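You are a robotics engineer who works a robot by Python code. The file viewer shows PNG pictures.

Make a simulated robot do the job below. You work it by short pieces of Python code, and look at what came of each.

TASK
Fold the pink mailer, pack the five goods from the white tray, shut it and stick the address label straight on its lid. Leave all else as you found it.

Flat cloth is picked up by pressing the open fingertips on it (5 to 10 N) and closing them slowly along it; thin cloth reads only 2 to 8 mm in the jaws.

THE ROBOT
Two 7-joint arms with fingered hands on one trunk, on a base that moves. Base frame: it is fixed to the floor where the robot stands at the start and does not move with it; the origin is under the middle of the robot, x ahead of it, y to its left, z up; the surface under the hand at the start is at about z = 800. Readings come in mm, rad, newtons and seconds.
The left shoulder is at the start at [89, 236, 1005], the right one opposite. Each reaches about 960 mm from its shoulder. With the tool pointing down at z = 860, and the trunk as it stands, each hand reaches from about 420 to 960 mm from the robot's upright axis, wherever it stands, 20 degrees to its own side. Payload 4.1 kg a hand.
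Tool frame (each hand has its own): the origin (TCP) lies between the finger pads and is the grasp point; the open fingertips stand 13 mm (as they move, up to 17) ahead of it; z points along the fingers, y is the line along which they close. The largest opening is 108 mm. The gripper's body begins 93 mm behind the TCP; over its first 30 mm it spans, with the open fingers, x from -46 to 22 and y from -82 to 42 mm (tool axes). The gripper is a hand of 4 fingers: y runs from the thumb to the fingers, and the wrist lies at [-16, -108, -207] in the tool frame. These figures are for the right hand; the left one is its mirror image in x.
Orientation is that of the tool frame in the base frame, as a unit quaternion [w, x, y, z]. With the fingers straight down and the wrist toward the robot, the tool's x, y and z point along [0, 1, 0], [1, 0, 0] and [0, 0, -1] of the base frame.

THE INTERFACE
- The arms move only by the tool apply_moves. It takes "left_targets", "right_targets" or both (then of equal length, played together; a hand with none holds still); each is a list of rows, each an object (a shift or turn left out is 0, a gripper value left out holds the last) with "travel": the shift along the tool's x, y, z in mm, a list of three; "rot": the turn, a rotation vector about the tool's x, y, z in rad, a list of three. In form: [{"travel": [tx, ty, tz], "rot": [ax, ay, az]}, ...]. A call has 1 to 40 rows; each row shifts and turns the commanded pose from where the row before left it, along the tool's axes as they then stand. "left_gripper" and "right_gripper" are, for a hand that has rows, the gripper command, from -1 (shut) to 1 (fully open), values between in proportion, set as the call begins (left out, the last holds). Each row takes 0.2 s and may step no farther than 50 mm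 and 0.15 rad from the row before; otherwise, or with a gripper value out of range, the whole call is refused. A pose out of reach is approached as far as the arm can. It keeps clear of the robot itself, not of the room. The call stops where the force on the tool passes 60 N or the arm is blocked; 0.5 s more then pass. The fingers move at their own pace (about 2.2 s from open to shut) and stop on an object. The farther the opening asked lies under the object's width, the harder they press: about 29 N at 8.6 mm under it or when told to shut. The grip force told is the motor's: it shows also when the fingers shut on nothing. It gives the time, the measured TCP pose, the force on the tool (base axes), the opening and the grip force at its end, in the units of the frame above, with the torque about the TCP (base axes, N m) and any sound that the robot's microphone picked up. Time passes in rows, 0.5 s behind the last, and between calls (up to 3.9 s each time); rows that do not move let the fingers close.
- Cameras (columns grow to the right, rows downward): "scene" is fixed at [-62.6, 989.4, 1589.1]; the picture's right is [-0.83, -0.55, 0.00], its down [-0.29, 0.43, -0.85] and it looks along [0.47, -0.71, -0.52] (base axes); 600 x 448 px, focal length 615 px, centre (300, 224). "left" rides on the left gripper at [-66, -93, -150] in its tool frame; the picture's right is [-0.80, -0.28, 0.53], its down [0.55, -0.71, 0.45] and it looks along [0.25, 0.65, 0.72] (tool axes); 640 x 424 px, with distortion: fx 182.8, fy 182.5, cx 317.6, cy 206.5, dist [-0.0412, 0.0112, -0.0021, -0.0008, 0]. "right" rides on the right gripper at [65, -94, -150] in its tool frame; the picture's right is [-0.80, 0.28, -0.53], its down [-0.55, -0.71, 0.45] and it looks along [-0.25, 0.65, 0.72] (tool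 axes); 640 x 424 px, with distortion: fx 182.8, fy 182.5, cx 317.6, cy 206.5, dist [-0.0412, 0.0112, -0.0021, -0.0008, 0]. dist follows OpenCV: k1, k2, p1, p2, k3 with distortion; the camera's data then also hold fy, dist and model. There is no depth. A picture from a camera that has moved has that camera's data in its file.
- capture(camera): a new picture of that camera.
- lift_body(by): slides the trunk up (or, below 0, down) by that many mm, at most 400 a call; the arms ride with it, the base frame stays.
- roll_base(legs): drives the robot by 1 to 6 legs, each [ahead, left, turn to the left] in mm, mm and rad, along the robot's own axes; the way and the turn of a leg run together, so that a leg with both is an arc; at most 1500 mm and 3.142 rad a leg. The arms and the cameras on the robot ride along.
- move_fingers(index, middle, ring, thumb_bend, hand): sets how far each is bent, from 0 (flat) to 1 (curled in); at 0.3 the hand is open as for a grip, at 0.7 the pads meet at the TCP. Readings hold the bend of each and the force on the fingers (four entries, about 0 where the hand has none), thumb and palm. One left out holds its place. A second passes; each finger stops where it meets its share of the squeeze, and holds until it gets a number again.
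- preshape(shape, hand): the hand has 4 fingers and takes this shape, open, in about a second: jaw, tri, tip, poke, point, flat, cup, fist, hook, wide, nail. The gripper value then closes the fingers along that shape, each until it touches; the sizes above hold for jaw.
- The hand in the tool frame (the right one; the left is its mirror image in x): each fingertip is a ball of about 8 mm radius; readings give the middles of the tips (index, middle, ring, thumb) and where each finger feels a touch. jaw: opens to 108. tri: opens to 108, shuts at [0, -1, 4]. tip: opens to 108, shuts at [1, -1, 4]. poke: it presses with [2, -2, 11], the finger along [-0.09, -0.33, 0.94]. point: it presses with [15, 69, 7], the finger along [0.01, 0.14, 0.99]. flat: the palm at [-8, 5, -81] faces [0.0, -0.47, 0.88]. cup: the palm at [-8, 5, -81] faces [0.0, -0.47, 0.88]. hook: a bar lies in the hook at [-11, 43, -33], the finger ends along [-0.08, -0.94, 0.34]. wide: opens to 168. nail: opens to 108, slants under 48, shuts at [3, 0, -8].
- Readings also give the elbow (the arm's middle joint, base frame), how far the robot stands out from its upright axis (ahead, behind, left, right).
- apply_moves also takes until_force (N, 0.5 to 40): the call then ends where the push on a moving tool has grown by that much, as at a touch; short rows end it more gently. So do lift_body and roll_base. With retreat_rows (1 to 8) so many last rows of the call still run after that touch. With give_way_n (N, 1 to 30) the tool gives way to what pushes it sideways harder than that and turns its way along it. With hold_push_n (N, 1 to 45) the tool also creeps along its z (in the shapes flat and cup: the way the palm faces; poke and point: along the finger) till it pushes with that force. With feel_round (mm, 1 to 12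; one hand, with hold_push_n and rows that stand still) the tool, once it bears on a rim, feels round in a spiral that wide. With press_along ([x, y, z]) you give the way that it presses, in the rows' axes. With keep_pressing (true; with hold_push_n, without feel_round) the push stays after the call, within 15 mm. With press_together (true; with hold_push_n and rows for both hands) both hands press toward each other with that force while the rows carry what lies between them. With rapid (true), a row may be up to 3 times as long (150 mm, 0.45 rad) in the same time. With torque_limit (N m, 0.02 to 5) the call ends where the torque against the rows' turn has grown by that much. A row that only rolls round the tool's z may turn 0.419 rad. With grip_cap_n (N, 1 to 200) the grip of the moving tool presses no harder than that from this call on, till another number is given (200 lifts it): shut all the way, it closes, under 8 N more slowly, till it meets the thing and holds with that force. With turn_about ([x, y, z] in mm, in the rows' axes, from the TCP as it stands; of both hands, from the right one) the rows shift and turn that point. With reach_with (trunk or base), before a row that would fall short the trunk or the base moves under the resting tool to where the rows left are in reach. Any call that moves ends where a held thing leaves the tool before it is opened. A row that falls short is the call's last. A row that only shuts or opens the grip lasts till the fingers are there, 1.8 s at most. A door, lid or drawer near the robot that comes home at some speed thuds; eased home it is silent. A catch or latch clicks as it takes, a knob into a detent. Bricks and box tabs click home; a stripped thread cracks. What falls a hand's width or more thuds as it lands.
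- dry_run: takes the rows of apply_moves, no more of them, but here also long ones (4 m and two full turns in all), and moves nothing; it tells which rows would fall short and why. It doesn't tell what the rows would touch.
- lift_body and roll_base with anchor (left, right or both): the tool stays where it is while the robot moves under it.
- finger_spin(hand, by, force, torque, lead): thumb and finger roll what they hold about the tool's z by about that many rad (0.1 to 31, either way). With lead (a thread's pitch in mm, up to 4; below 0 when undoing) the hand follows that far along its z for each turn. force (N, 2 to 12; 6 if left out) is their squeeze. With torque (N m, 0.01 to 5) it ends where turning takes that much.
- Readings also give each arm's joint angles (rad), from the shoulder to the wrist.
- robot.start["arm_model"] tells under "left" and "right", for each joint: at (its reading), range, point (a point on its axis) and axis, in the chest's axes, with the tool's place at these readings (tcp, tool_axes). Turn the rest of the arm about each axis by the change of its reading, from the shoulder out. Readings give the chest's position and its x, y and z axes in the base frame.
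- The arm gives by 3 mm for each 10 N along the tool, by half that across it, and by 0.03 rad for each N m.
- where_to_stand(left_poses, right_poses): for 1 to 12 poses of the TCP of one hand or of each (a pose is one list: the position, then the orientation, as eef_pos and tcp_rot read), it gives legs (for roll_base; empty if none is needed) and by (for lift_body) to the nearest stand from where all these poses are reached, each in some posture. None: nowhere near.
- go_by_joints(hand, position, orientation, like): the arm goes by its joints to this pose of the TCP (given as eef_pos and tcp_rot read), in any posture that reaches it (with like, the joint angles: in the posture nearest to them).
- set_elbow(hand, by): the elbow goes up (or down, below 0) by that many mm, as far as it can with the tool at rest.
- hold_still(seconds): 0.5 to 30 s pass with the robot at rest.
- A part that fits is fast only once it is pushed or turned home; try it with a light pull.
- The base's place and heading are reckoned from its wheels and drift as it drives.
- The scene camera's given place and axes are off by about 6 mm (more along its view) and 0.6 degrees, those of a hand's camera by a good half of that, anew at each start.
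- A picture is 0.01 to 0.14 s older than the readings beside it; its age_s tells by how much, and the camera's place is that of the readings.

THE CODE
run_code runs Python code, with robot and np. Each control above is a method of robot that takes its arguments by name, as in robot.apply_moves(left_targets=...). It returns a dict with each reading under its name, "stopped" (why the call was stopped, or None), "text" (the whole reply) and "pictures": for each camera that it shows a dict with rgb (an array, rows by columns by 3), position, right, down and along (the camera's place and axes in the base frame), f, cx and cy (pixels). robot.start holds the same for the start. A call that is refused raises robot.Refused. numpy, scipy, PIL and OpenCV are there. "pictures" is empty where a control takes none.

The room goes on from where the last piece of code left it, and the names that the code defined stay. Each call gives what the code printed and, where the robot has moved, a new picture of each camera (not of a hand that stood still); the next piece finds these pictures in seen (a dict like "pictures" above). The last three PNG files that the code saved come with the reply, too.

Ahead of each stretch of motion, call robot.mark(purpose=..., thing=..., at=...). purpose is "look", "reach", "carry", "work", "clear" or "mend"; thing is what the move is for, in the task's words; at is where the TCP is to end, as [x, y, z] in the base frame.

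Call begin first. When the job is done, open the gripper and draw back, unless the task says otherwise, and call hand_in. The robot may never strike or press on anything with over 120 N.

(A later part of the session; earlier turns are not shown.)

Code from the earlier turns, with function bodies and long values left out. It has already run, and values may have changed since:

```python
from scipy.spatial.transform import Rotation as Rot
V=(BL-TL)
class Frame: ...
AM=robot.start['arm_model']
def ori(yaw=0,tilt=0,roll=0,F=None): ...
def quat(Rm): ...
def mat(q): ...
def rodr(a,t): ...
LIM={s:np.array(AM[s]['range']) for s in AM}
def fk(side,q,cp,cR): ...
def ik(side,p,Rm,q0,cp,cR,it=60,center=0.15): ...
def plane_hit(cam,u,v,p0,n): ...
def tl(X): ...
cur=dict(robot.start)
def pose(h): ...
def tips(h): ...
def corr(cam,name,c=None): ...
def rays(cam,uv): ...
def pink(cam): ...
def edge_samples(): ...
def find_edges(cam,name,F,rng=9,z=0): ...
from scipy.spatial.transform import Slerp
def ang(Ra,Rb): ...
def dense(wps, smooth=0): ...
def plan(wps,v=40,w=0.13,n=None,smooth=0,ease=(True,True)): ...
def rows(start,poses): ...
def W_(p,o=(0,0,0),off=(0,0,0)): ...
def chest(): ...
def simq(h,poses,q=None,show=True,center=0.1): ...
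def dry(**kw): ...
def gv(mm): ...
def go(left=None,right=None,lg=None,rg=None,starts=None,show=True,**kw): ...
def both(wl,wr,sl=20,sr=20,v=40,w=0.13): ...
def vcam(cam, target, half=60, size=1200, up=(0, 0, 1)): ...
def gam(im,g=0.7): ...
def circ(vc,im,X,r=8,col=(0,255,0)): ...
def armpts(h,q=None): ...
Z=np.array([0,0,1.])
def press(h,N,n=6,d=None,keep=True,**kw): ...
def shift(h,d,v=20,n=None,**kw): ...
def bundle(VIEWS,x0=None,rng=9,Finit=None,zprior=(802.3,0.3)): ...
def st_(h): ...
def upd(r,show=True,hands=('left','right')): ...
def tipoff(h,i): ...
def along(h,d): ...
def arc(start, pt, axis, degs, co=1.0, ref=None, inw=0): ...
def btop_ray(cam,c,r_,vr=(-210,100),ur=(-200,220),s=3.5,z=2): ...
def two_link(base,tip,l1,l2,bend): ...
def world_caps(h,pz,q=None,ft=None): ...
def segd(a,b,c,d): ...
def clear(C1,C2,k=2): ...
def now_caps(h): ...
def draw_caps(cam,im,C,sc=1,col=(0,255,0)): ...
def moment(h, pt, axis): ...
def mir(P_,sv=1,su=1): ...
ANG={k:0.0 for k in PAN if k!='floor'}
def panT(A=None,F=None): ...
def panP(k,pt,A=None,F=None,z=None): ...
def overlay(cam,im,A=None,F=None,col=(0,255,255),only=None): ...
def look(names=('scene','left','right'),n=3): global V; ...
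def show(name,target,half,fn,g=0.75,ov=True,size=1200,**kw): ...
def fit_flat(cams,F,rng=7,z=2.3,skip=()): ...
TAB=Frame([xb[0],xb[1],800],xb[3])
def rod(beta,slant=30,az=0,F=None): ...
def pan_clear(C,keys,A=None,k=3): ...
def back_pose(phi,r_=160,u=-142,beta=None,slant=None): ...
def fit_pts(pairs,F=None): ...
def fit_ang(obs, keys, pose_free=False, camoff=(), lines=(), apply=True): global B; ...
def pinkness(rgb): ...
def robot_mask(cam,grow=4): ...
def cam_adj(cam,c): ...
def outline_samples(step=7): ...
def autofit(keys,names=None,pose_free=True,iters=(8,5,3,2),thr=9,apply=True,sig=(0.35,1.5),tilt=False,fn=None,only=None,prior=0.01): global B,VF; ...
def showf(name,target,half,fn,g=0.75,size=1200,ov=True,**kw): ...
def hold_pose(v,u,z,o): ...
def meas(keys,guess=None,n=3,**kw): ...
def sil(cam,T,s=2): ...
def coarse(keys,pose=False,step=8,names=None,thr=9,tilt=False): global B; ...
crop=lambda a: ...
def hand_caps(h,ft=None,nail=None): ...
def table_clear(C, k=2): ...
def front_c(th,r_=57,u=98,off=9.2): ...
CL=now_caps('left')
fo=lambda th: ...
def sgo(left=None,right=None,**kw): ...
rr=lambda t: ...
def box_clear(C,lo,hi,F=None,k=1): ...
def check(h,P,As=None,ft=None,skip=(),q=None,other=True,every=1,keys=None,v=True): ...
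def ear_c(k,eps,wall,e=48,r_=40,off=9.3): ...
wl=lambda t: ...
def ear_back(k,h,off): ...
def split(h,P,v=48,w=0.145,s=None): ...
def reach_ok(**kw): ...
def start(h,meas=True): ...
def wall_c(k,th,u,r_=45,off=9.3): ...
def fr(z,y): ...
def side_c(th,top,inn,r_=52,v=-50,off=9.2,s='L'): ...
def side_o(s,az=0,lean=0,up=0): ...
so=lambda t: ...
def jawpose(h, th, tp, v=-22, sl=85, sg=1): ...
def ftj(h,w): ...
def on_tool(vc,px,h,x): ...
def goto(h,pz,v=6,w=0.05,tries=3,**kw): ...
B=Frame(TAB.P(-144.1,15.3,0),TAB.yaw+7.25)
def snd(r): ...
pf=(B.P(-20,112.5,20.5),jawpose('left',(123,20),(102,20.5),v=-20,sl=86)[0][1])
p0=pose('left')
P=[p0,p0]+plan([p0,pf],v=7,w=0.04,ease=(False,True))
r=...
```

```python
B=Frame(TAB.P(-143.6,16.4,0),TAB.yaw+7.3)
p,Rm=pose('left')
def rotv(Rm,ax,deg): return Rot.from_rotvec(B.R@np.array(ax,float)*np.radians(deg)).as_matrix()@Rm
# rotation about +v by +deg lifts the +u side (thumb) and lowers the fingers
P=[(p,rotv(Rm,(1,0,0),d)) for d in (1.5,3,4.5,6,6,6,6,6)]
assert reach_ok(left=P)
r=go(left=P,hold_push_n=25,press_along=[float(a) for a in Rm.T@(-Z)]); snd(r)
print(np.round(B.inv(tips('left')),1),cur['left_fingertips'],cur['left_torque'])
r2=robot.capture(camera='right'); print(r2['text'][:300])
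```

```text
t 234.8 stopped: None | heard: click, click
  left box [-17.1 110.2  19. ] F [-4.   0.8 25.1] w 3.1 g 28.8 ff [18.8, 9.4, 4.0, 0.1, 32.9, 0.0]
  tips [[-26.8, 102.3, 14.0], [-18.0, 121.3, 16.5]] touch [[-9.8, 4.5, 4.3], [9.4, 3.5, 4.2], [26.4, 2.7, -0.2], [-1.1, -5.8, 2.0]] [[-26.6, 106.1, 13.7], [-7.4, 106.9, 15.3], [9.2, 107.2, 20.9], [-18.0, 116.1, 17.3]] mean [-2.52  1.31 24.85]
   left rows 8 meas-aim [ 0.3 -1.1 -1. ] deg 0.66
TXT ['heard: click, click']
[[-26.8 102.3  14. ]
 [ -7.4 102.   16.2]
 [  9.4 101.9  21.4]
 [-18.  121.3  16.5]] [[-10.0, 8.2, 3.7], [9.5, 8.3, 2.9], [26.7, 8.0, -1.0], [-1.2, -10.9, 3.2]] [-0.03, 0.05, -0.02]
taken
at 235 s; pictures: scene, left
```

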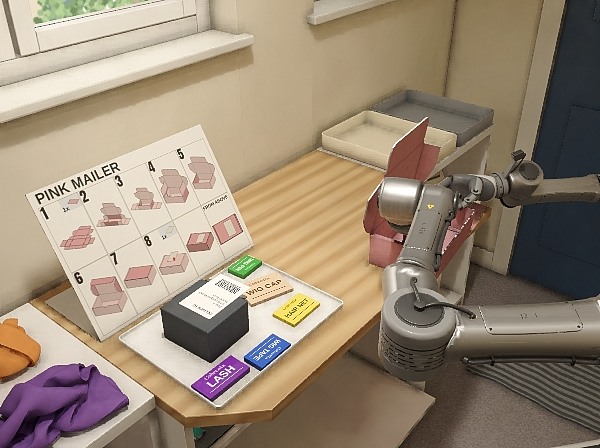

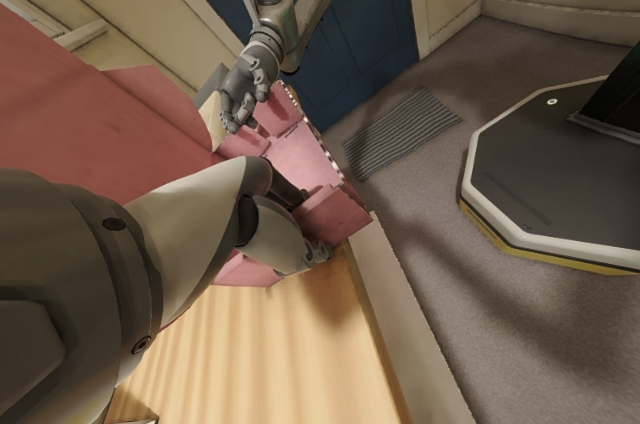

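```python
ANG.update(topL=90,inL=90,outL=90,front=84,back=87,lid=13,eFL=90,eBL=90)
print(LIM['right'].T)
Bn=Frame(TAB.P(-95,-32,0),TAB.yaw)
def ro(p,sig=0,F=None):
    F=F or B
    return Rot.from_rotvec(F.R@np.array([0,1,0.])*np.radians(sig)).as_matrix()@rod(90,p,0,F)
def fpose(tp,p,sig=0,w=108,F=None):
    F=F or B; Rm=ro(p,sig,F); return (F.P(tp)-Rm@ftj('right',w)[1],Rm)
def tpose(fi,th,v,sig=0,F=None):
    F=F or B; d=np.array(th,float)-np.array(fi,float); D=np.linalg.norm(d); w=float(np.clip((D-17)/106*108,0,108))
    p=np.degrees(np.arctan2(d[0],d[1])); f=ftj('right',w); p+=np.degrees(np.arctan2(f[1][2]-f[3][2],D))
    return fpose((v,fi[0],fi[1]),p,sig,w,F),w
print(np.round(Bn.R.T@ro(0,15,Bn),2))
Bs=B; B=Bn
S=[((-5,-253,-19),0,0,0),((-5,-250,10),0,0,9),((-5,-235,40),0,0,23),((-2,-205,55),2,0,37),((2,-168,55),4,0,54),((25,-158,55),4,10,60),((40,-148,55),4,15,67),((40,-135,55),2,15,80),((40,-125,55),0,15,90),((0,-125,55),0,0,90)]
PS=[fpose(*s[:3]) for s in S]; As=[dict(outR=s[3],lid=13 if i<5 else -5,dustR=25 if i<5 else 3,back=84) for i,s in enumerate(S)]
q=np.array(cur['right_joint angles'])
B=Bs
p0,R0_=pose('right')
wps=[pose('right'),(p0+Z*14-B.R[:,1]*12,R0_),(B.P(-22,-190,100),rod(15,6)),(Bn.P(-10,-290,95),rod(60,4,0,Bn)),fpose((-5,-305,12),0,0,F=Bn)]
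PR=plan(wps,v=40,w=0.13,smooth=15); print(len(PR))
q,w=check('right',PR,every=2)
B=Bn
q,w=check('right',[fpose((-5,-285,-19),0,0)]+PS,[{}]+As,ft=ftj('right',108),q=q,other=None)
R2=[((-125,50),(-125,130),0),((-125,50),(-85.6,121.4),45),((-125,48),(-63,89),90),((-125,46),(-66,63),120),((-125,42),(-79,43),150),((-124,18),(-101,18),180)]
PT=[tpose(a,b,-18,-8) for a,b,_ in R2]; print([round(x[1]) for x in PT])
Bs_caps=now_caps('left'); dsh=Bn.P(-17,111,19)-pose('left')[0]
CL=[(a+dsh,b+dsh,r_,n) for a,b,r_,n in Bs_caps]
q,w=check('right',[x[0] for x in PT],[dict(outR=90,topR=a/2,inR=a/2,back=85,lid=13) for _,_,a in R2],ft=np.array([ftj('right',x[1]) for x in PT]),q=q,other=CL)
B=Bs
```

```text
[[-1.15192 -0.40143 -2.56563  0.03491 -2.86234 -2.00713 -3.00197]
 [ 2.96706  2.56563  2.56563  2.51327  2.86234  2.00713  3.00197]]
[[ 0.97 -0.26  0.  ]
 [-0.    0.    1.  ]
 [-0.26 -0.97  0.  ]]
15
0 e0 m0.51 [ 1.9 -1.1  0.3 -2.5] [(5, 'th3', 'eFR'), (9, 'idx3', 'eBR'), (13, 'th2', 'eFR')] [(42, 'palm', 'table')] [(166, 'th3', 'palm')]
2 e0 m0.59 [ 1.8 -1.   0.6 -2.4] [(39, 'idx3', 'dustR'), (40, 'idx2', 'dustR'), (51, 'palm', 'inR')] [(53, 'palm', 'table')] [(232, 'th3', 'palm')]
4 e0 m0.78 [ 1.7 -1.   0.8 -2.2] [(52, 'ring1', 'inR'), (53, 'ring2', 'inR'), (64, 'mid1', 'inR')] [(54, 'ring1', 'table')] [(282, 'th3', 'palm')]
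6 e0 m0.91 [ 1.6 -1.   0.9 -2.1] [(64, 'idx2', 'inR'), (65, 'idx3', 'inR'), (68, 'ring1', 'inR')] [(60, 'idx2', 'table')] [(326, 'th3', 'palm')]
8 e0 m0.89 [ 1.5 -0.9  1.1 -1.9] [(80, 'idx3', 'inR'), (86, 'idx2', 'inR'), (102, 'ring1', 'inR')] [(70, 'idx3', 'table')] [(371, 'th3', 'mid1')]
10 e0 m0.72 [ 1.3 -0.9  1.3 -1.8] [(88, 'idx3', 'inR'), (97, 'idx2', 'inR'), (117, 'ring1', 'inR')] [(74, 'idx3', 'table')] [(394, 'th3', 'mid1')]
12 e0 m0.55 [ 1.2 -0.8  1.5 -1.7] [(89, 'idx3', 'inR'), (98, 'idx2', 'inR'), (122, 'idx1', 'inR')] [(73, 'idx3', 'table')] [(405, 'th3', 'mid1')]
14 e0 m0.48 [ 1.1 -0.8  1.5 -1.6] [(90, 'idx3', 'inR'), (100, 'idx2', 'inR'), (124, 'idx1', 'inR')] [(73, 'idx3', 'table')] [(411, 'th3', 'palm')]
0 e0 m0.55 [ 1.1 -0.8  1.5 -1.6] [(17, 'idx3', 'inR'), (18, 'mid3', 'inR'), (21, 'ring3', 'inR')] [(42, 'idx3', 'table')] [(99,)]
1 e0 m0.62 [ 1.2 -0.8  1.4 -1.6] [(10, 'idx3', 'inR'), (10, 'mid2', 'inR'), (11, 'mid3', 'inR')] [(10, 'idx3', 'table')] [(99,)]
2 e0 m0.61 [ 1.2 -0.7  1.4 -1.5] [(2, 'idx3', 'inR'), (3, 'mid3', 'inR'), (4, 'ring3', 'inR')] [(10, 'mid3', 'table')] [(99,)]
3 e0 m0.61 [ 1.3 -0.7  1.4 -1.5] [(1, 'idx3', 'inR'), (2, 'mid3', 'inR'), (3, 'ring3', 'inR')] [(32, 'mid3', 'table')] [(99,)]
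4 e0 m0.65 [ 1.3 -0.8  1.4 -1.4] [(1, 'idx3', 'inR'), (1, 'mid3', 'inR'), (4, 'ring3', 'inR')] [(43, 'ring2', 'table')] [(99,)]
5 e0 m0.70 [ 1.4 -0.8  1.3 -1.3] [(1, 'idx3', 'outR'), (1, 'idx3', 'topR'), (1, 'mid3', 'outR')] [(44, 'ring2', 'table')] [(99,)]
6 e0 m0.54 [ 1.1 -0.8  1.5 -1.2] [(0, 'mid3', 'outR'), (1, 'idx3', 'outR'), (2, 'mid3', 'topR')] [(41, 'idx2', 'table')] [(99,)]
7 e0 m0.46 [ 1.  -0.7  1.5 -1.2] [(-1, 'mid3', 'outR'), (1, 'idx3', 'outR'), (1, 'ring3', 'outR')] [(40, 'idx2', 'table')] [(99,)]
8 e0 m0.50 [ 1.  -0.7  1.5 -1.2] [(0, 'mid3', 'outR'), (1, 'idx3', 'outR'), (3, 'ring3', 'outR')] [(39, 'idx2', 'table')] [(99,)]
9 e0 m0.54 [ 1.  -0.7  1.5 -1.2] [(0, 'idx3', 'outR'), (0, 'mid3', 'outR'), (1, 'idx3', 'eBR')] [(38, 'idx2', 'table')] [(99,)]
10 e0 m0.83 [ 1.4 -0.7  1.2 -1.3] [(0, 'idx3', 'eBR'), (0, 'idx3', 'outR'), (0, 'mid3', 'outR')] [(42, 'ring2', 'table')] [(99,)]
[64, 66, 58, 45, 30, 6]
Traceback (most recent call last):
  File "code132", line 28, in <module>
    Bs_caps=now_caps('left'); dsh=Bn.P(-17,111,19)-pose('left')[0]
  File "code30", line 37, in now_caps
    def now_caps(h): return world_caps(h,pose(h),np.array(cur[h+'_joint angles']))
                            ~~~~~~~~~~^^^^^^^^^^^^^^^^^^^^^^^^^^^^^^^^^^^^^^^^^^^^
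  File "code30", line 25, in world_caps
    pp,RR,pts,axs=fk(h,q,*chest()); pts=pts+(p-pp); s=1 if h=='left' else -1
                  ~~^^^^^^^^^^^^^^
  File "code7", line 19, in fk
    a=AX[side][i]; p=PT[side][i]; pts[i]=Rm@p+t; axs[i]=Rm@a
                     ~~^^^^^^
TypeError: list indices must be integers or slices, not str
at 235 s; pictures: none, as the robot has not moved
```

```python
B=Bs; PTT=PT
PT={h:np.array(AM[h]['point'],float) for h in('left','right')}
for h in('left','right'): print(np.round(fk(h,np.array(cur[h+'_joint angles']),*chest())[0]-pose(h)[0],1))
Bs_caps=now_caps('left'); dsh=Bn.P(-17,111,19)-pose('left')[0]
CL=[(a+dsh,b+dsh,r_,n) for a,b,r_,n in Bs_caps]
B=Bn
try:
    q2,w=check('right',[x[0] for x in PTT],[dict(outR=90,topR=a/2,inR=a/2,back=85,lid=13) for _,_,a in R2],ft=np.array([ftj('right',x[1]) for x in PTT]),q=q,other=CL)
    for x in PTT[2:]:
        C=world_caps('right',x[0],None,ftj('right',x[1])); print(pan_clear(C,['lid','tuck','dustR','front'],dict(ANG,back=85),3))
finally: B=Bs
print(np.round(q2,2))
look()
vb=show('right',(-20,-250,0),130,'b.png',ov=True)
va=show('scene',(0,-250,0),200,'a.png',ov=True)
```

```text
[-2.6 -0.9  2.7]
[-1.6 -1.8  3. ]
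0 e0 m0.93 [ 1.6 -0.8  1.  -1.4] [(-4, 'mid3', 'eFR'), (-1, 'th3', 'inR'), (0, 'idx3', 'outR')] [(25, 'ring1', 'table')] [(179, 'th3', 'palm')]
1 e0 m0.79 [ 1.6 -1.2  1.2 -0.9] [(-4, 'mid3', 'eFR'), (-1, 'idx3', 'outR'), (-1, 'th3', 'inR')] [(38, 'ring2', 'table')] [(139, 'th3', 'palm')]
2 e0 m0.48 [ 1.6 -1.5  1.5 -0.6] [(-4, 'mid3', 'eFR'), (-1, 'idx3', 'outR'), (0, 'mid3', 'outR')] [(40, 'mid3', 'table')] [(117, 'th3', 'palm')]
3 e0 m0.34 [ 1.6 -1.5  1.7 -0.5] [(-4, 'mid3', 'eFR'), (-1, 'idx3', 'outR'), (-1, 'ring3', 'eFR')] [(38, 'mid3', 'table')] [(118, 'th2', 'palm')]
4 e0 m0.26 [ 1.5 -1.5  1.7 -0.5] [(-4, 'mid3', 'eFR'), (-2, 'ring3', 'eFR'), (-1, 'wrist2', 'tuck')] [(34, 'mid3', 'table')] [(87, 'flange', 'palm')]
5 e0 m0.31 [ 1.5 -1.5  1.7 -0.5] [(-5, 'mid3', 'eFR'), (-3, 'ring3', 'eFR'), (-2, 'idx3', 'eFR')] [(10, 'mid3', 'table')] [(73, 'wrist', 'palm')]
[(8, 'cam', 'tuck'), (32, 'cam', 'lid'), (35, 'ring3', 'front')]
[(8, 'cam', 'tuck'), (17, 'cam', 'lid'), (35, 'ring3', 'front')]
[(9, 'cam', 'lid'), (10, 'cam', 'tuck'), (34, 'ring3', 'front')]
[(12, 'cam', 'lid'), (28, 'cam', 'tuck'), (31, 'palm', 'front')]
[ 1.9   0.74 -1.93  1.49 -1.52  1.69 -0.45]
at 235 s; pictures: b.png, a.png
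```

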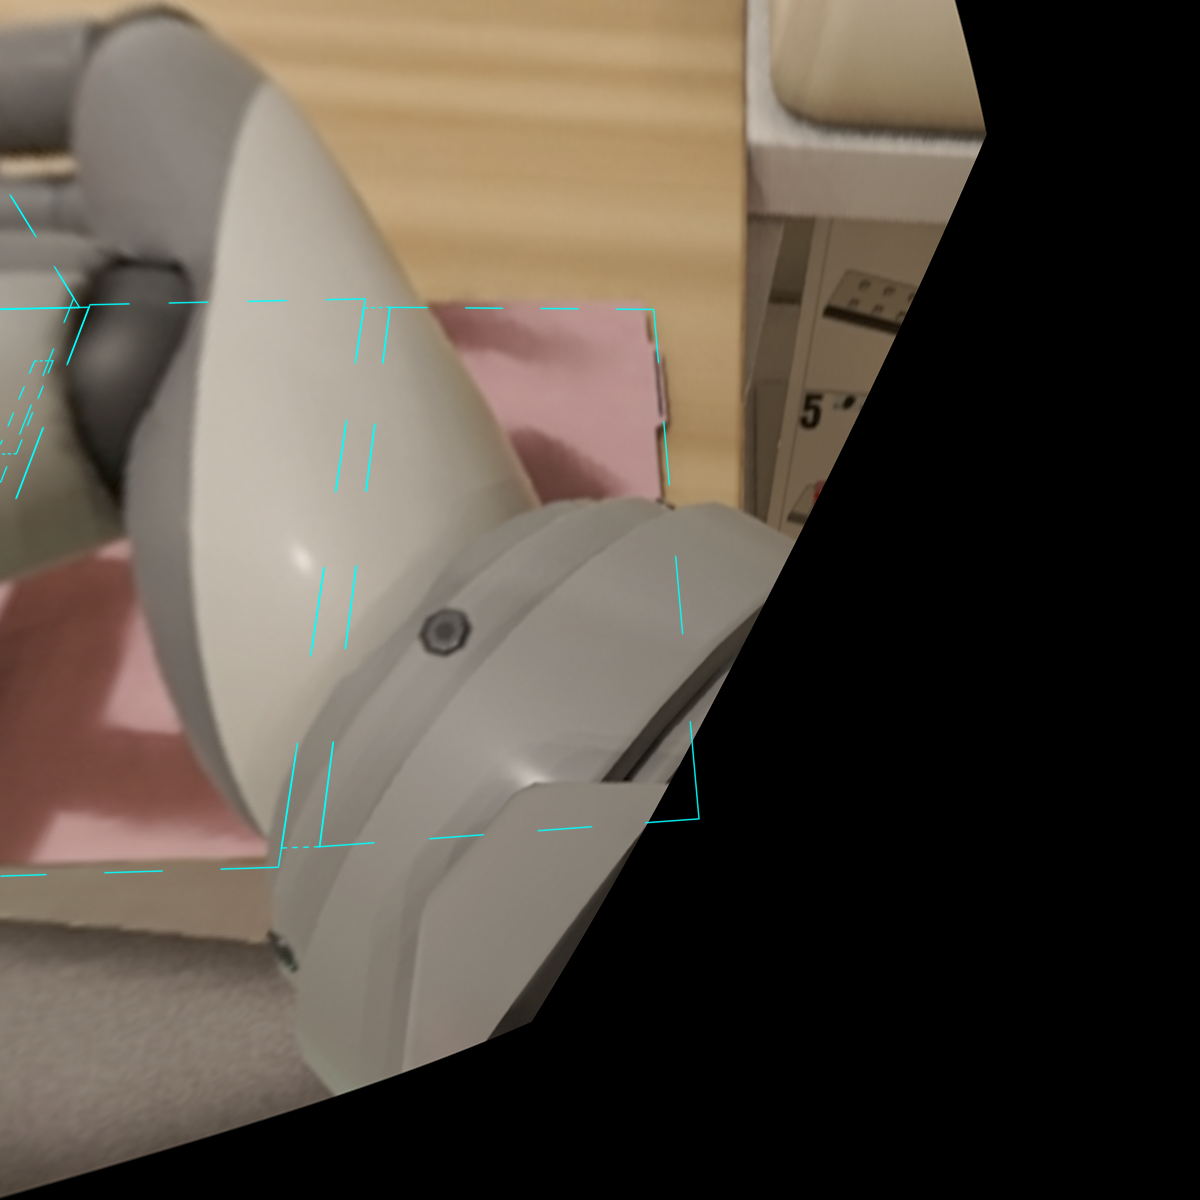

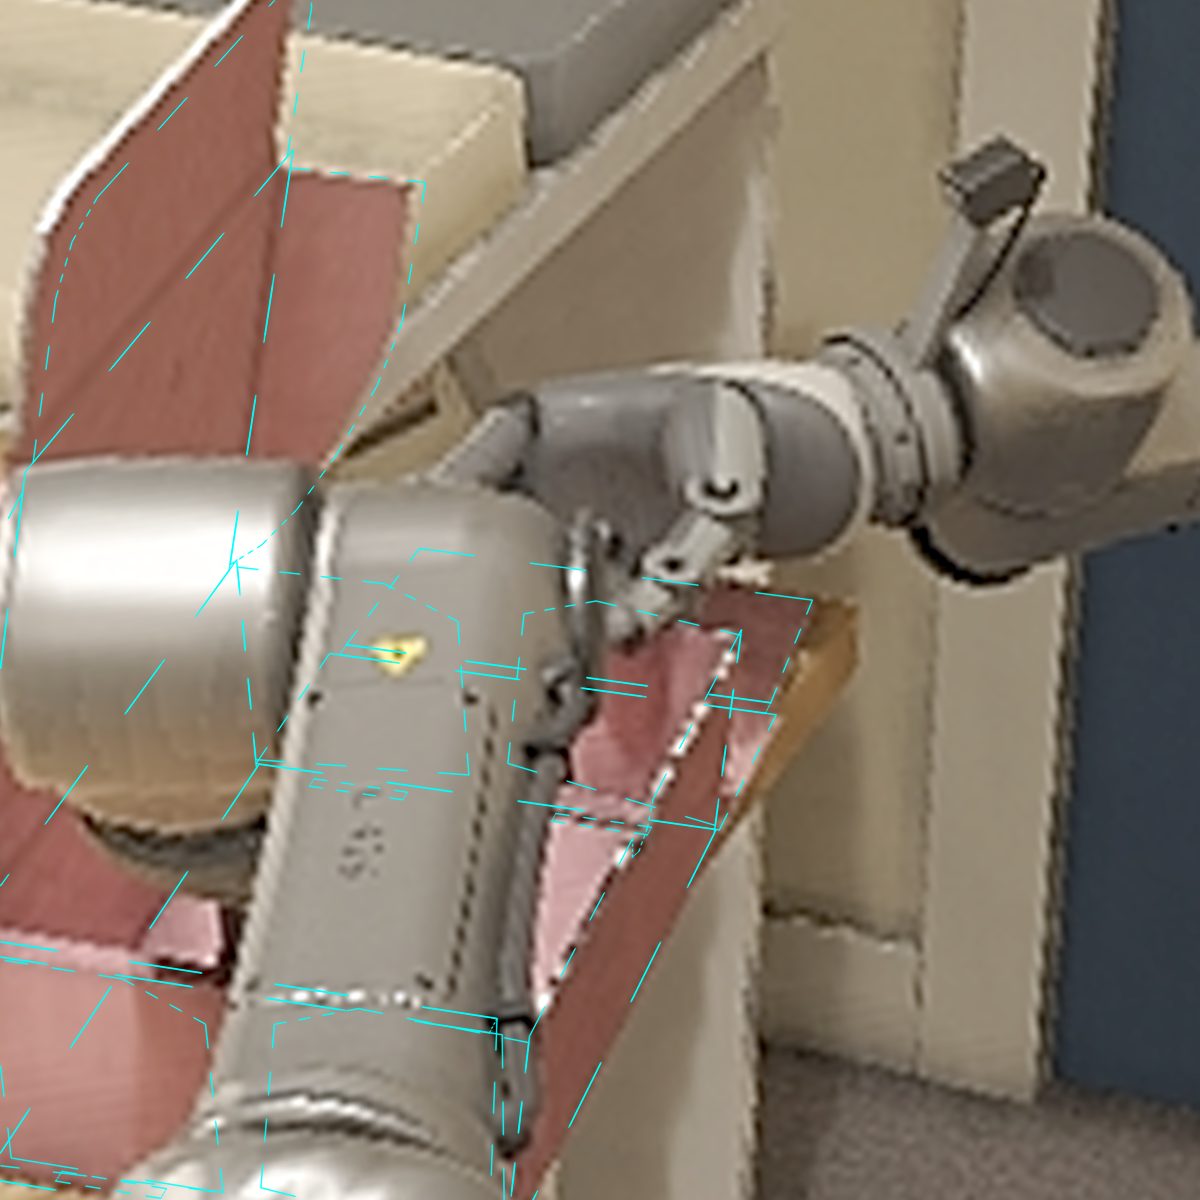

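```python
for px in((746,30),(744,300),(740,495),(750,140),(980,135),(650,310),(660,500),(667,400)):
    d=vb['along']+vb['right']*(px[0]-vb['cx'])/vb['f']+vb['down']*(px[1]-vb['cy'])/vb['f']; X=vb['position']+d*(800-vb['position'][2])/d[2]; print(px,np.round(TAB.inv(X),1),np.round(B.inv(X),1))
pl,Rl=pose('left'); sl_=start('left'); print('start',np.round(B.inv(sl_[0]),1),np.round(B.inv(pl),1),cur['left_mean force'] if 'left_mean force' in cur else None)
loc=B.inv(pl)+[0,0,1.5]; Rloc=B.R.T@rotv(Rl,(1,0,0),-3)
L1_=(B.P(loc),B.R@Rloc); L2_=(Bn.P(loc),Bn.R@Rloc)
PL=[((sl_[0]+L1_[0])/2,L1_[1]),L1_,L1_,L1_,L1_,L1_]+plan([L1_,L2_],n=len(PR)-6)
PL[0]=(PL[0][0],Slerp([0,1],Rot.from_matrix([sl_[1],L1_[1]]))(0.5).as_matrix())
print(len(PL),len(PR),reach_ok(left=PL,right=PR))
```

```text
(746, 30) [ 102.3 -262.8    0. ] [ 208.5 -308.2    0. ]
(744, 300) [ -34.6 -263.9    0. ] [  72.5 -291.9    0. ]
(740, 495) [-100.4 -263.9    0. ] [   7.2 -283.5    0. ]
(750, 140) [  38.1 -264.9    0. ] [ 144.5 -302.1    0. ]
(980, 135) [  47.7 -336.8    0. ] [ 144.8 -374.7    0. ]
(650, 310) [ -40.9 -238.8    0. ] [  69.4 -266.2    0. ]
(660, 500) [-103.7 -245.4    0. ] [   6.3 -264.8    0. ]
(667, 400) [ -72.6 -245.2    0. ] [  37.1 -268.5    0. ]
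start [-16.2 110.3   8.6] [-17.1 110.2  19. ] [-2.55, 1.25, 24.85]
15 15 True
at 235 s; pictures: scene
```

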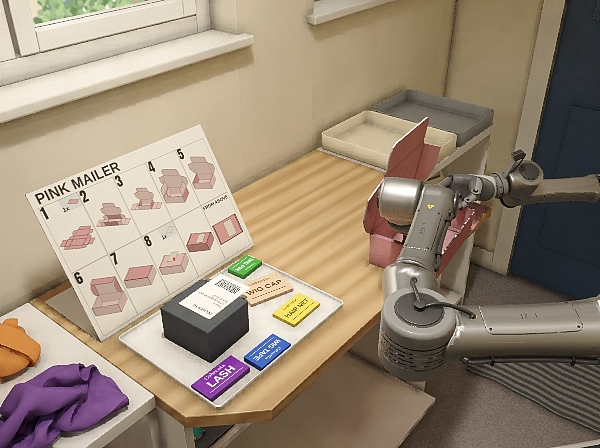

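```python
import re
def cmd_off(h):
    r=robot.dry_run(**{h+'_targets':[{'travel':[0,0,0.]}]}); m=re.search(h+r' fingertips at the last pose.*?: (\[\[.*\]\])',r['text']); T=np.array(eval(m.group(1)))
    return (T-tips(h))
print(np.round(cmd_off('left'),1)); print(np.round(cmd_off('right'),1))
```

```text
[[ -0.2   2.9 -12. ]
 [ -0.6   1.7 -12.2]
 [ -0.4   1.4 -12.4]
 [ -0.5   2.7 -11.5]]
[[ 1.2 -0.7 -1.1]
 [ 1.7 -1.3 -0.6]
 [ 1.6 -0.3 -0.6]
 [ 1.1 -0.7 -0.4]]
at 235 s; pictures: scene
```

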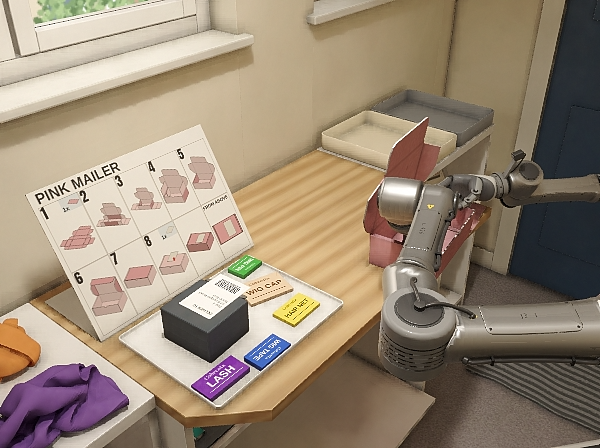

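```python
def _dt(h,tr):
    r=robot.dry_run(**{h+'_targets':[{'travel':[float(a) for a in tr]}]}); m=re.search(h+r' fingertips at the last pose.*?: (\[\[.*\]\])',r['text']); return np.array(eval(m.group(1))).mean(0)
def cmd(h):
    p,Rm=pose(h)
    try:
        c=_dt(h,(0,0,0)); M=np.stack([(_dt(h,e*1000)-c)/1000 for e in np.eye(3)],1); U,_,Vt=np.linalg.svd(M); Rc=U@Vt
        assert np.abs(M-Rc).max()<0.01 and ang(Rc,Rm)<0.2
        pc_=c-Rc@np.array(cur[h+'_fingertips']).mean(0); return (pc_,Rc)
    except Exception as e:
        print('cmd failed',repr(e)); return None
for h in('left','right'):
    c=cmd(h)
    if c: print(h,np.round(c[0]-pose(h)[0],1),np.round(np.degrees(Rot.from_matrix(c[1]@pose(h)[1].T).as_rotvec()),2))
SL=cmd('left') or (pl+cmd_off('left').mean(0),sl_[1]); SR=cmd('right') or pose('right')
PL[0]=((SL[0]+L1_[0])/2,Slerp([0,1],Rot.from_matrix([SL[1],L1_[1]]))(0.5).as_matrix())
robot.mark(purpose='carry',thing='pink mailer: slide it so the right side panel overhangs',at=[float(a) for a in L2_[0]])
r=go(left=PL,right=PR,starts={'left':SL,'right':SR}); snd(r)
```

```text
left [ -0.4   2.2 -12. ] [ 0.57  0.3  -0.06]
right [ 1.4 -0.7 -0.7] [-0.05  0.06 -0.03]
t 238.3 stopped: None | 
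  left box [39.1 57.6 20.5] F [ 0.1 -0.9 -0.4] w 3.0 g 29.1 ff [16.7, 7.4, 2.6, 0.0, 26.6, 0.0]
  right box [   7.6 -362.    72.1] F [0.1 0.1 0.1] w 52.8 g 0.0 ff [0.1, 0.0, 0.0, 0.0, 0.1, 0.0]
  tips [[30.2, 49.5, 15.8], [39.7, 67.8, 18.4]] touch [[-8.3, 5.1, 2.8], [10.9, 4.4, 3.6], [28.6, 3.6, -0.9], [0.0, -5.3, 3.1]] [[30.4, 53.7, 17.0], [49.5, 51.8, 17.6], [66.8, 50.3, 23.3], [40.0, 62.9, 17.5]] mean [0. 0. 0.]
  tips [[8.4, -358.5, 38.8], [4.8, -358.1, 105.7]] touch None [] mean [0. 0. 0.]
   left rows 15 meas-aim [-0.   0.4  0. ] deg 0.23
   right rows 15 meas-aim [-0.2 -0.7 -1.9] deg 0.12
at 238 s; pictures: scene, right, left
```

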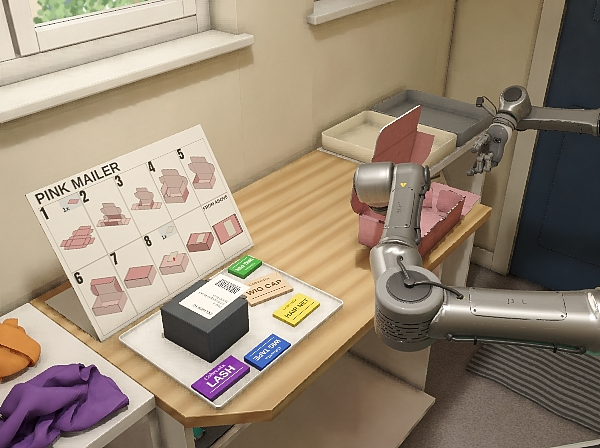

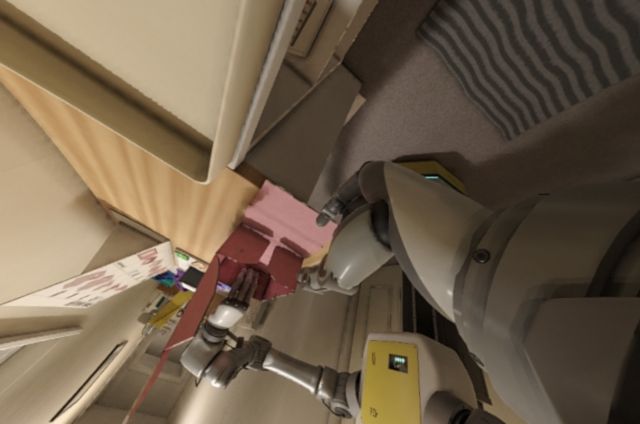

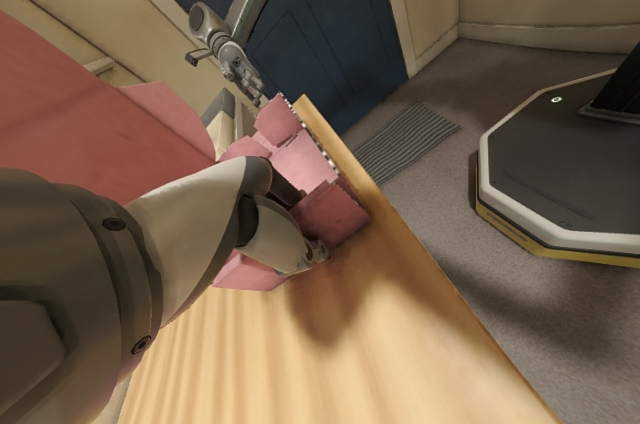

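```python
_start_old=start
def start(h,meas=True):
    return cmd(h) or _start_old(h)
B=Bn
robot.mark(purpose='work',thing='pink mailer: hold it down',at=[float(a) for a in pose('left')[0]])
r=press('left',18,n=4); snd(r)
robot.mark(purpose='reach',thing='pink mailer: right side wall',at=[float(a) for a in fpose((-5,-253,-19),0,0)[0]])
upd(robot.preshape(shape='jaw',hand='right'))
look()
ANG.update(front=82,back=84)
_=autofit(['front','back','lid','tuck','dustR','dustL','outR'],names=['scene','right','left'],pose_free=True)
print(np.round(TAB.inv(B.o),1), round(B.yaw-TAB.yaw,2),cur['right_fingertips'])
vb=showf('right',(0,-120,60),200,'b.png',ov=True)
va=showf('scene',(0,-100,60),220,'a.png',ov=True)
vc=showf('left',(-30,20,40),150,'c.png',ov=True)
```

```text
t 239.6 stopped: None | 
  left box [-15.9 109.3  18.9] F [ 0.5  4.3 19.3] w 3.1 g 28.8 ff [16.9, 8.0, 2.4, 0.0, 32.2, 0.0]
  tips [[-23.6, 100.1, 14.2], [-17.0, 119.8, 15.9]] touch [[-7.4, 4.1, 4.4], [11.0, 2.9, 2.5], [27.0, 1.2, -0.6], [0.5, -6.5, 2.6]] [[-23.0, 105.3, 13.9], [-4.8, 106.4, 17.2], [10.9, 108.0, 21.5], [-15.2, 115.9, 16.4]] mean [ 0.78  3.96 16.82]
   left rows 4 meas-aim [ 1.2 -1.2 -1.6] deg 0.38
t 240.5 stopped: None | 
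  left box [-15.9 109.2  18.9] F [ 0.1  5.5 18.6] w 3.1 g 28.5 ff [16.9, 7.9, 2.3, 0.0, 32.3, 0.0]
  right box [   4.5 -308.9   73.2] F [-0.6 -1.3 -0.3] w 102.0 g 0.0 ff [0.1, 0.0, 0.0, 0.0, 0.1, 0.0]
  tips [[-23.6, 100.0, 14.2], [-17.0, 119.7, 15.9]] touch [[-7.9, 4.0, 4.1], [10.3, 2.5, 3.1], [27.3, 2.1, -0.7], [-0.1, -6.1, 2.2]] [[-23.5, 105.3, 14.2], [-5.4, 106.7, 16.5], [11.2, 107.0, 21.6], [-15.8, 115.4, 16.8]] mean [0. 0. 0.]
  tips [[13.7, -305.0, 11.2], [-3.0, -307.2, 134.3]] touch None [] mean [0. 0. 0.]
{'front': (84.9, 0.4), 'back': (84.9, 0.5), 'lid': (13.9, 0.7), 'tuck': (-0.7, 0.7), 'dustR': (24.7, 0.6), 'dustL': (2.1, 1.4), 'outR': (0.1, 0.3)} pose [ 6.3 -0.7  2.9] n {'scene': 182, 'right': 242, 'left': 167} med 0.38
  cams {'scene': [-0.0, 0.1, -0.0, 0.0, 0.0, -0.0], 'right': [-0.1, 0.1, -0.1, -0.7, 0.5, -0.7], 'left': [0.0, 0.3, 0.4, 0.4, -0.0, 0.2]}
[-88.7 -32.7   0. ] 2.94 [[9.1, 62.0, 4.0], [-9.9, 58.3, 4.4], [-29.3, 56.6, 1.3], [-7.4, -61.1, 1.6]]
at 240 s; pictures: scene, right, b.png, a.png, c.png
```

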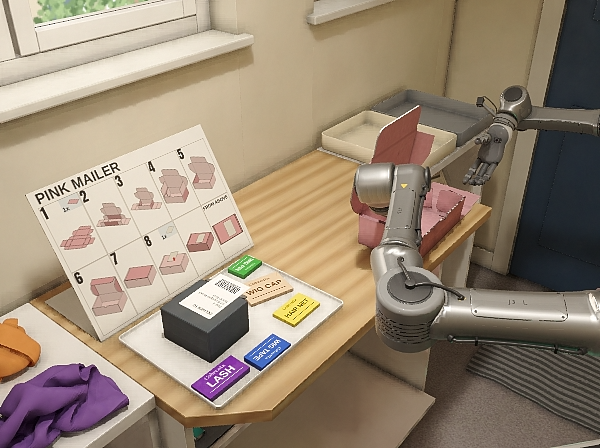

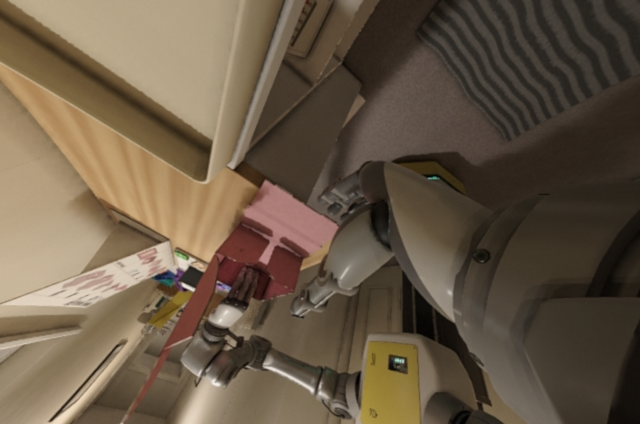

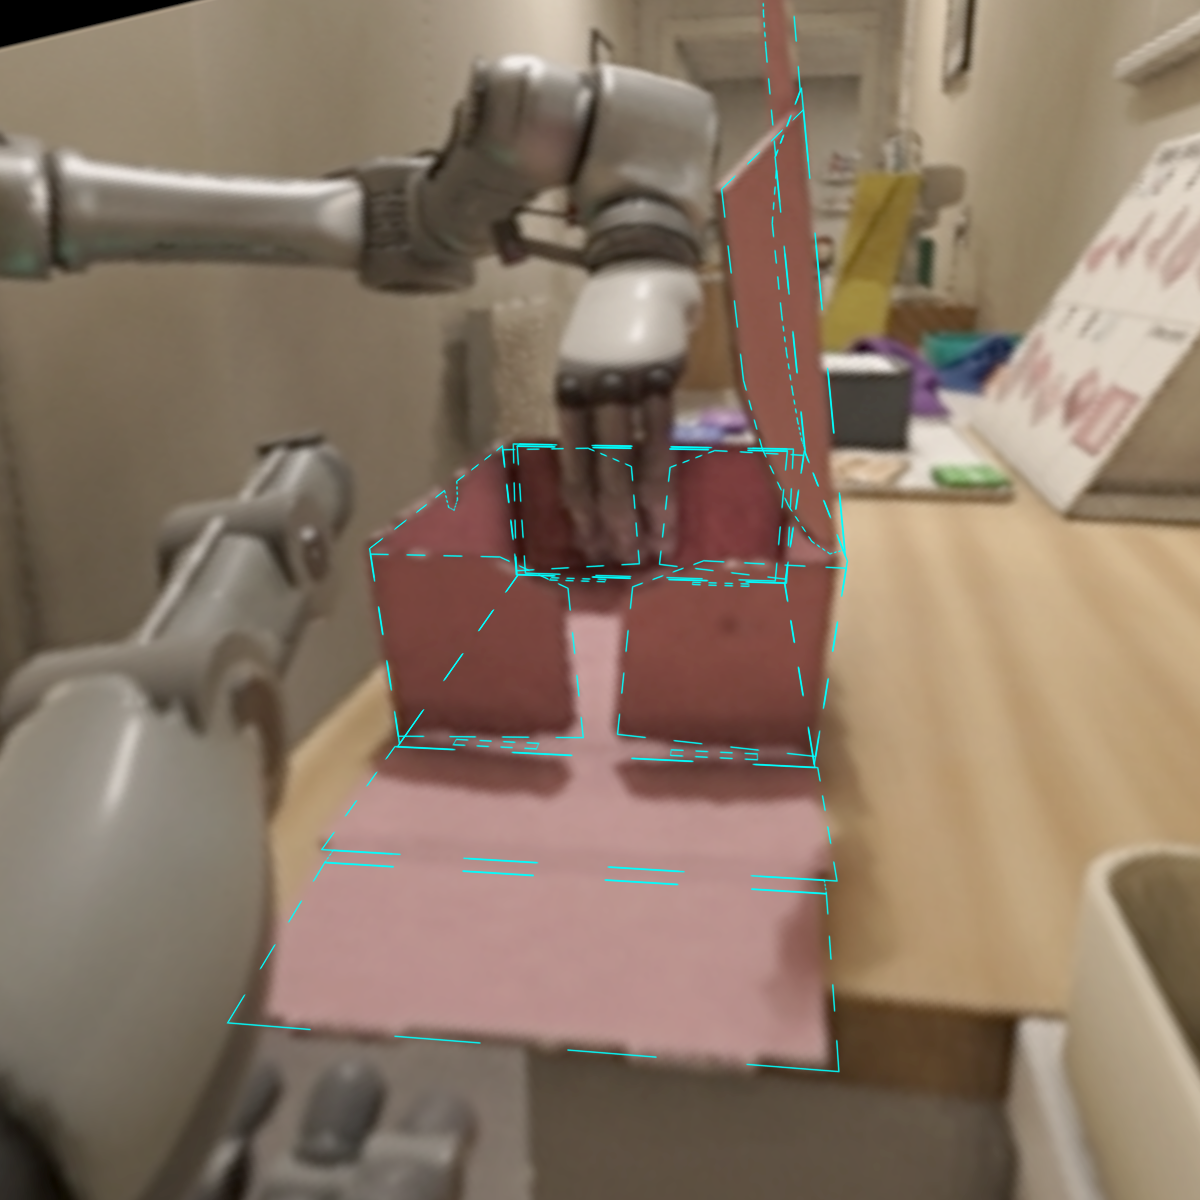

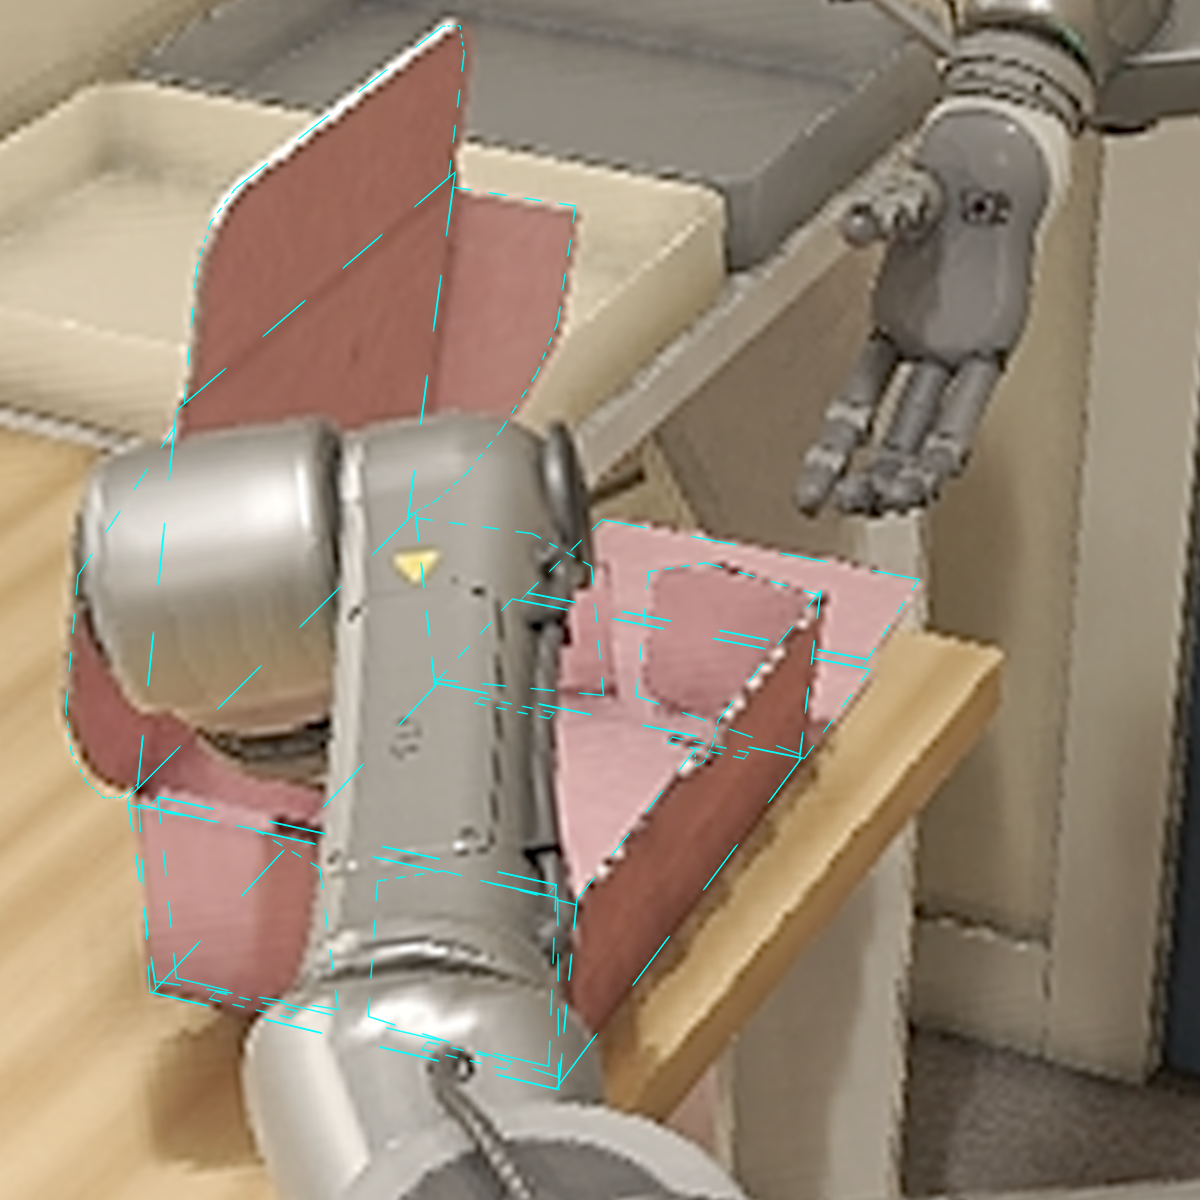

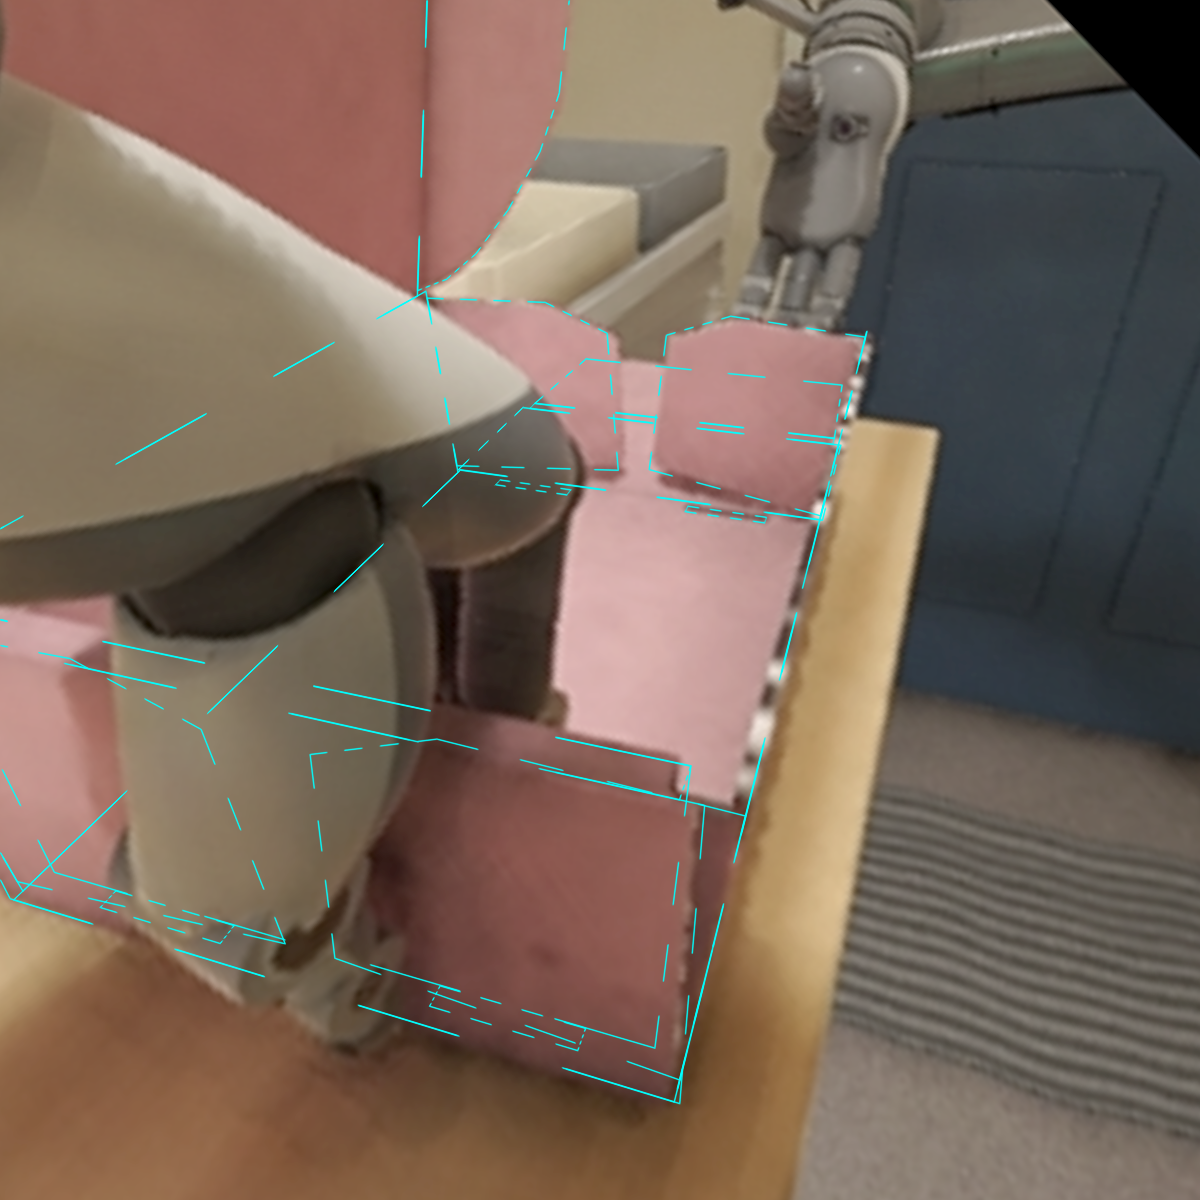

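```python
print('table edge in box frame',np.round(B.inv(TAB.P(-75,-266,0)),1), 'tips',np.round(B.inv(tips('right')),1))
S1_=[((0,-292,-10),0,0,0),((0,-275,-19),0,0,0),((0,-251,-19),0,0,0),((0,-249,10),0,0,9),((0,-235,40),0,0,23),((2,-205,55),2,0,37),((4,-168,55),4,0,54)]
PS=[fpose(*s[:3]) for s in S1_]
P=plan([start('right')]+PS,v=15,w=0.1,smooth=5); print(len(P))
check('right',P[:9],ft=ftj('right',108),every=2)
robot.mark(purpose='work',thing='pink mailer: raise the right side wall',at=[float(a) for a in PS[-1][0]])
r=sgo(right=P); snd(r); st_('left')
look()
ANG['outR']=54
_=autofit(['front','back','lid','dustR','outR','inR'],names=['scene','right','left'],pose_free=True)
vb=showf('right',(0,-140,90),160,'b.png',ov=True)
va=showf('scene',(0,-100,80),200,'a.png',ov=True)
```

```text
table edge in box frame [   1.8 -233.7    0. ] tips [[  -8.1 -304.2   11.2]
 [ -27.1 -302.9   14.9]
 [ -46.6 -305.1   16.6]
 [ -24.9 -305.7  134.3]]
16
0 e0 m0.53 [ 1.1 -0.6  1.5 -1.7] [(26, 'mid3', 'inR'), (27, 'idx3', 'inR'), (29, 'ring3', 'inR')] [(60, 'idx3', 'table')] [(360, 'idx3', 'ring1')]
2 e0 m0.49 [ 1.  -0.6  1.5 -1.8] [(18, 'idx3', 'inR'), (18, 'mid3', 'inR'), (22, 'ring3', 'inR')] [(50, 'idx3', 'table')] [(353, 'th3', 'ring1')]
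4 e0 m0.56 [ 1.  -0.6  1.5 -1.7] [(10, 'idx3', 'inR'), (11, 'mid3', 'inR'), (12, 'ring3', 'inR')] [(23, 'idx3', 'table')] [(326, 'th3', 'ring1')]
6 e0 m0.59 [ 1.1 -0.6  1.4 -1.7] [(-6, 'idx3', 'inR'), (-5, 'mid2', 'inR'), (-5, 'mid3', 'inR')] [(6, 'idx3', 'table')] [(310, 'idx3', 'ring1')]
8 e0 m0.58 [ 1.1 -0.6  1.4 -1.6] [(11, 'ring2', 'inR'), (12, 'idx2', 'inR'), (12, 'ring3', 'inR')] [(19, 'mid3', 'table')] [(297, 'idx3', 'ring1')]
t 244.2 stopped: None | 
  right box [  13.7 -168.9  117.9] F [-0.3 -1.6 -1. ] w 103.6 g 0.1 ff [1.7, 0.0, 0.0, 0.1, 0.1, 0.5]
  tips [[22.2, -166.9, 64.0], [6.2, -162.8, 178.7]] touch [[8.3, 46.7, 7.8], None, None, None] [[22.1, -164.5, 70.8]] mean [0. 0. 0.]
   right rows 16 meas-aim [-0.3 -1.2  0.8] deg 0.44
  tips [[-26.2, 105.1, 14.6], [-16.8, 123.3, 16.4]] touch [[-7.8, 3.1, 3.4], [8.6, 2.3, 5.1], [26.4, 0.0, -0.2], [-0.3, -7.5, 1.8]] [[-25.9, 108.9, 15.0], [-9.4, 108.8, 14.5], [8.0, 110.2, 21.2], [-18.0, 119.1, 17.3]] mean [0. 0. 0.]
{'front': (86.8, 0.7), 'back': (89.8, 0.4), 'lid': (7.5, 0.5), 'dustR': (8.0, 1.5), 'outR': (50.7, 1.1), 'inR': (1.2, 3.1)} pose [4.8 1.1 0.1] n {'scene': 90, 'right': 195, 'left': 112} med 0.5
  cams {'scene': [-0.4, 0.2, 0.1, 0.1, 0.3, -0.0], 'right': [0.1, 0.2, -0.3, -0.1, -0.4, -0.0], 'left': [0.1, -0.0, 0.2, -0.5, 0.1, 0.1]}
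at 244 s; pictures: scene, right, b.png, a.png
```

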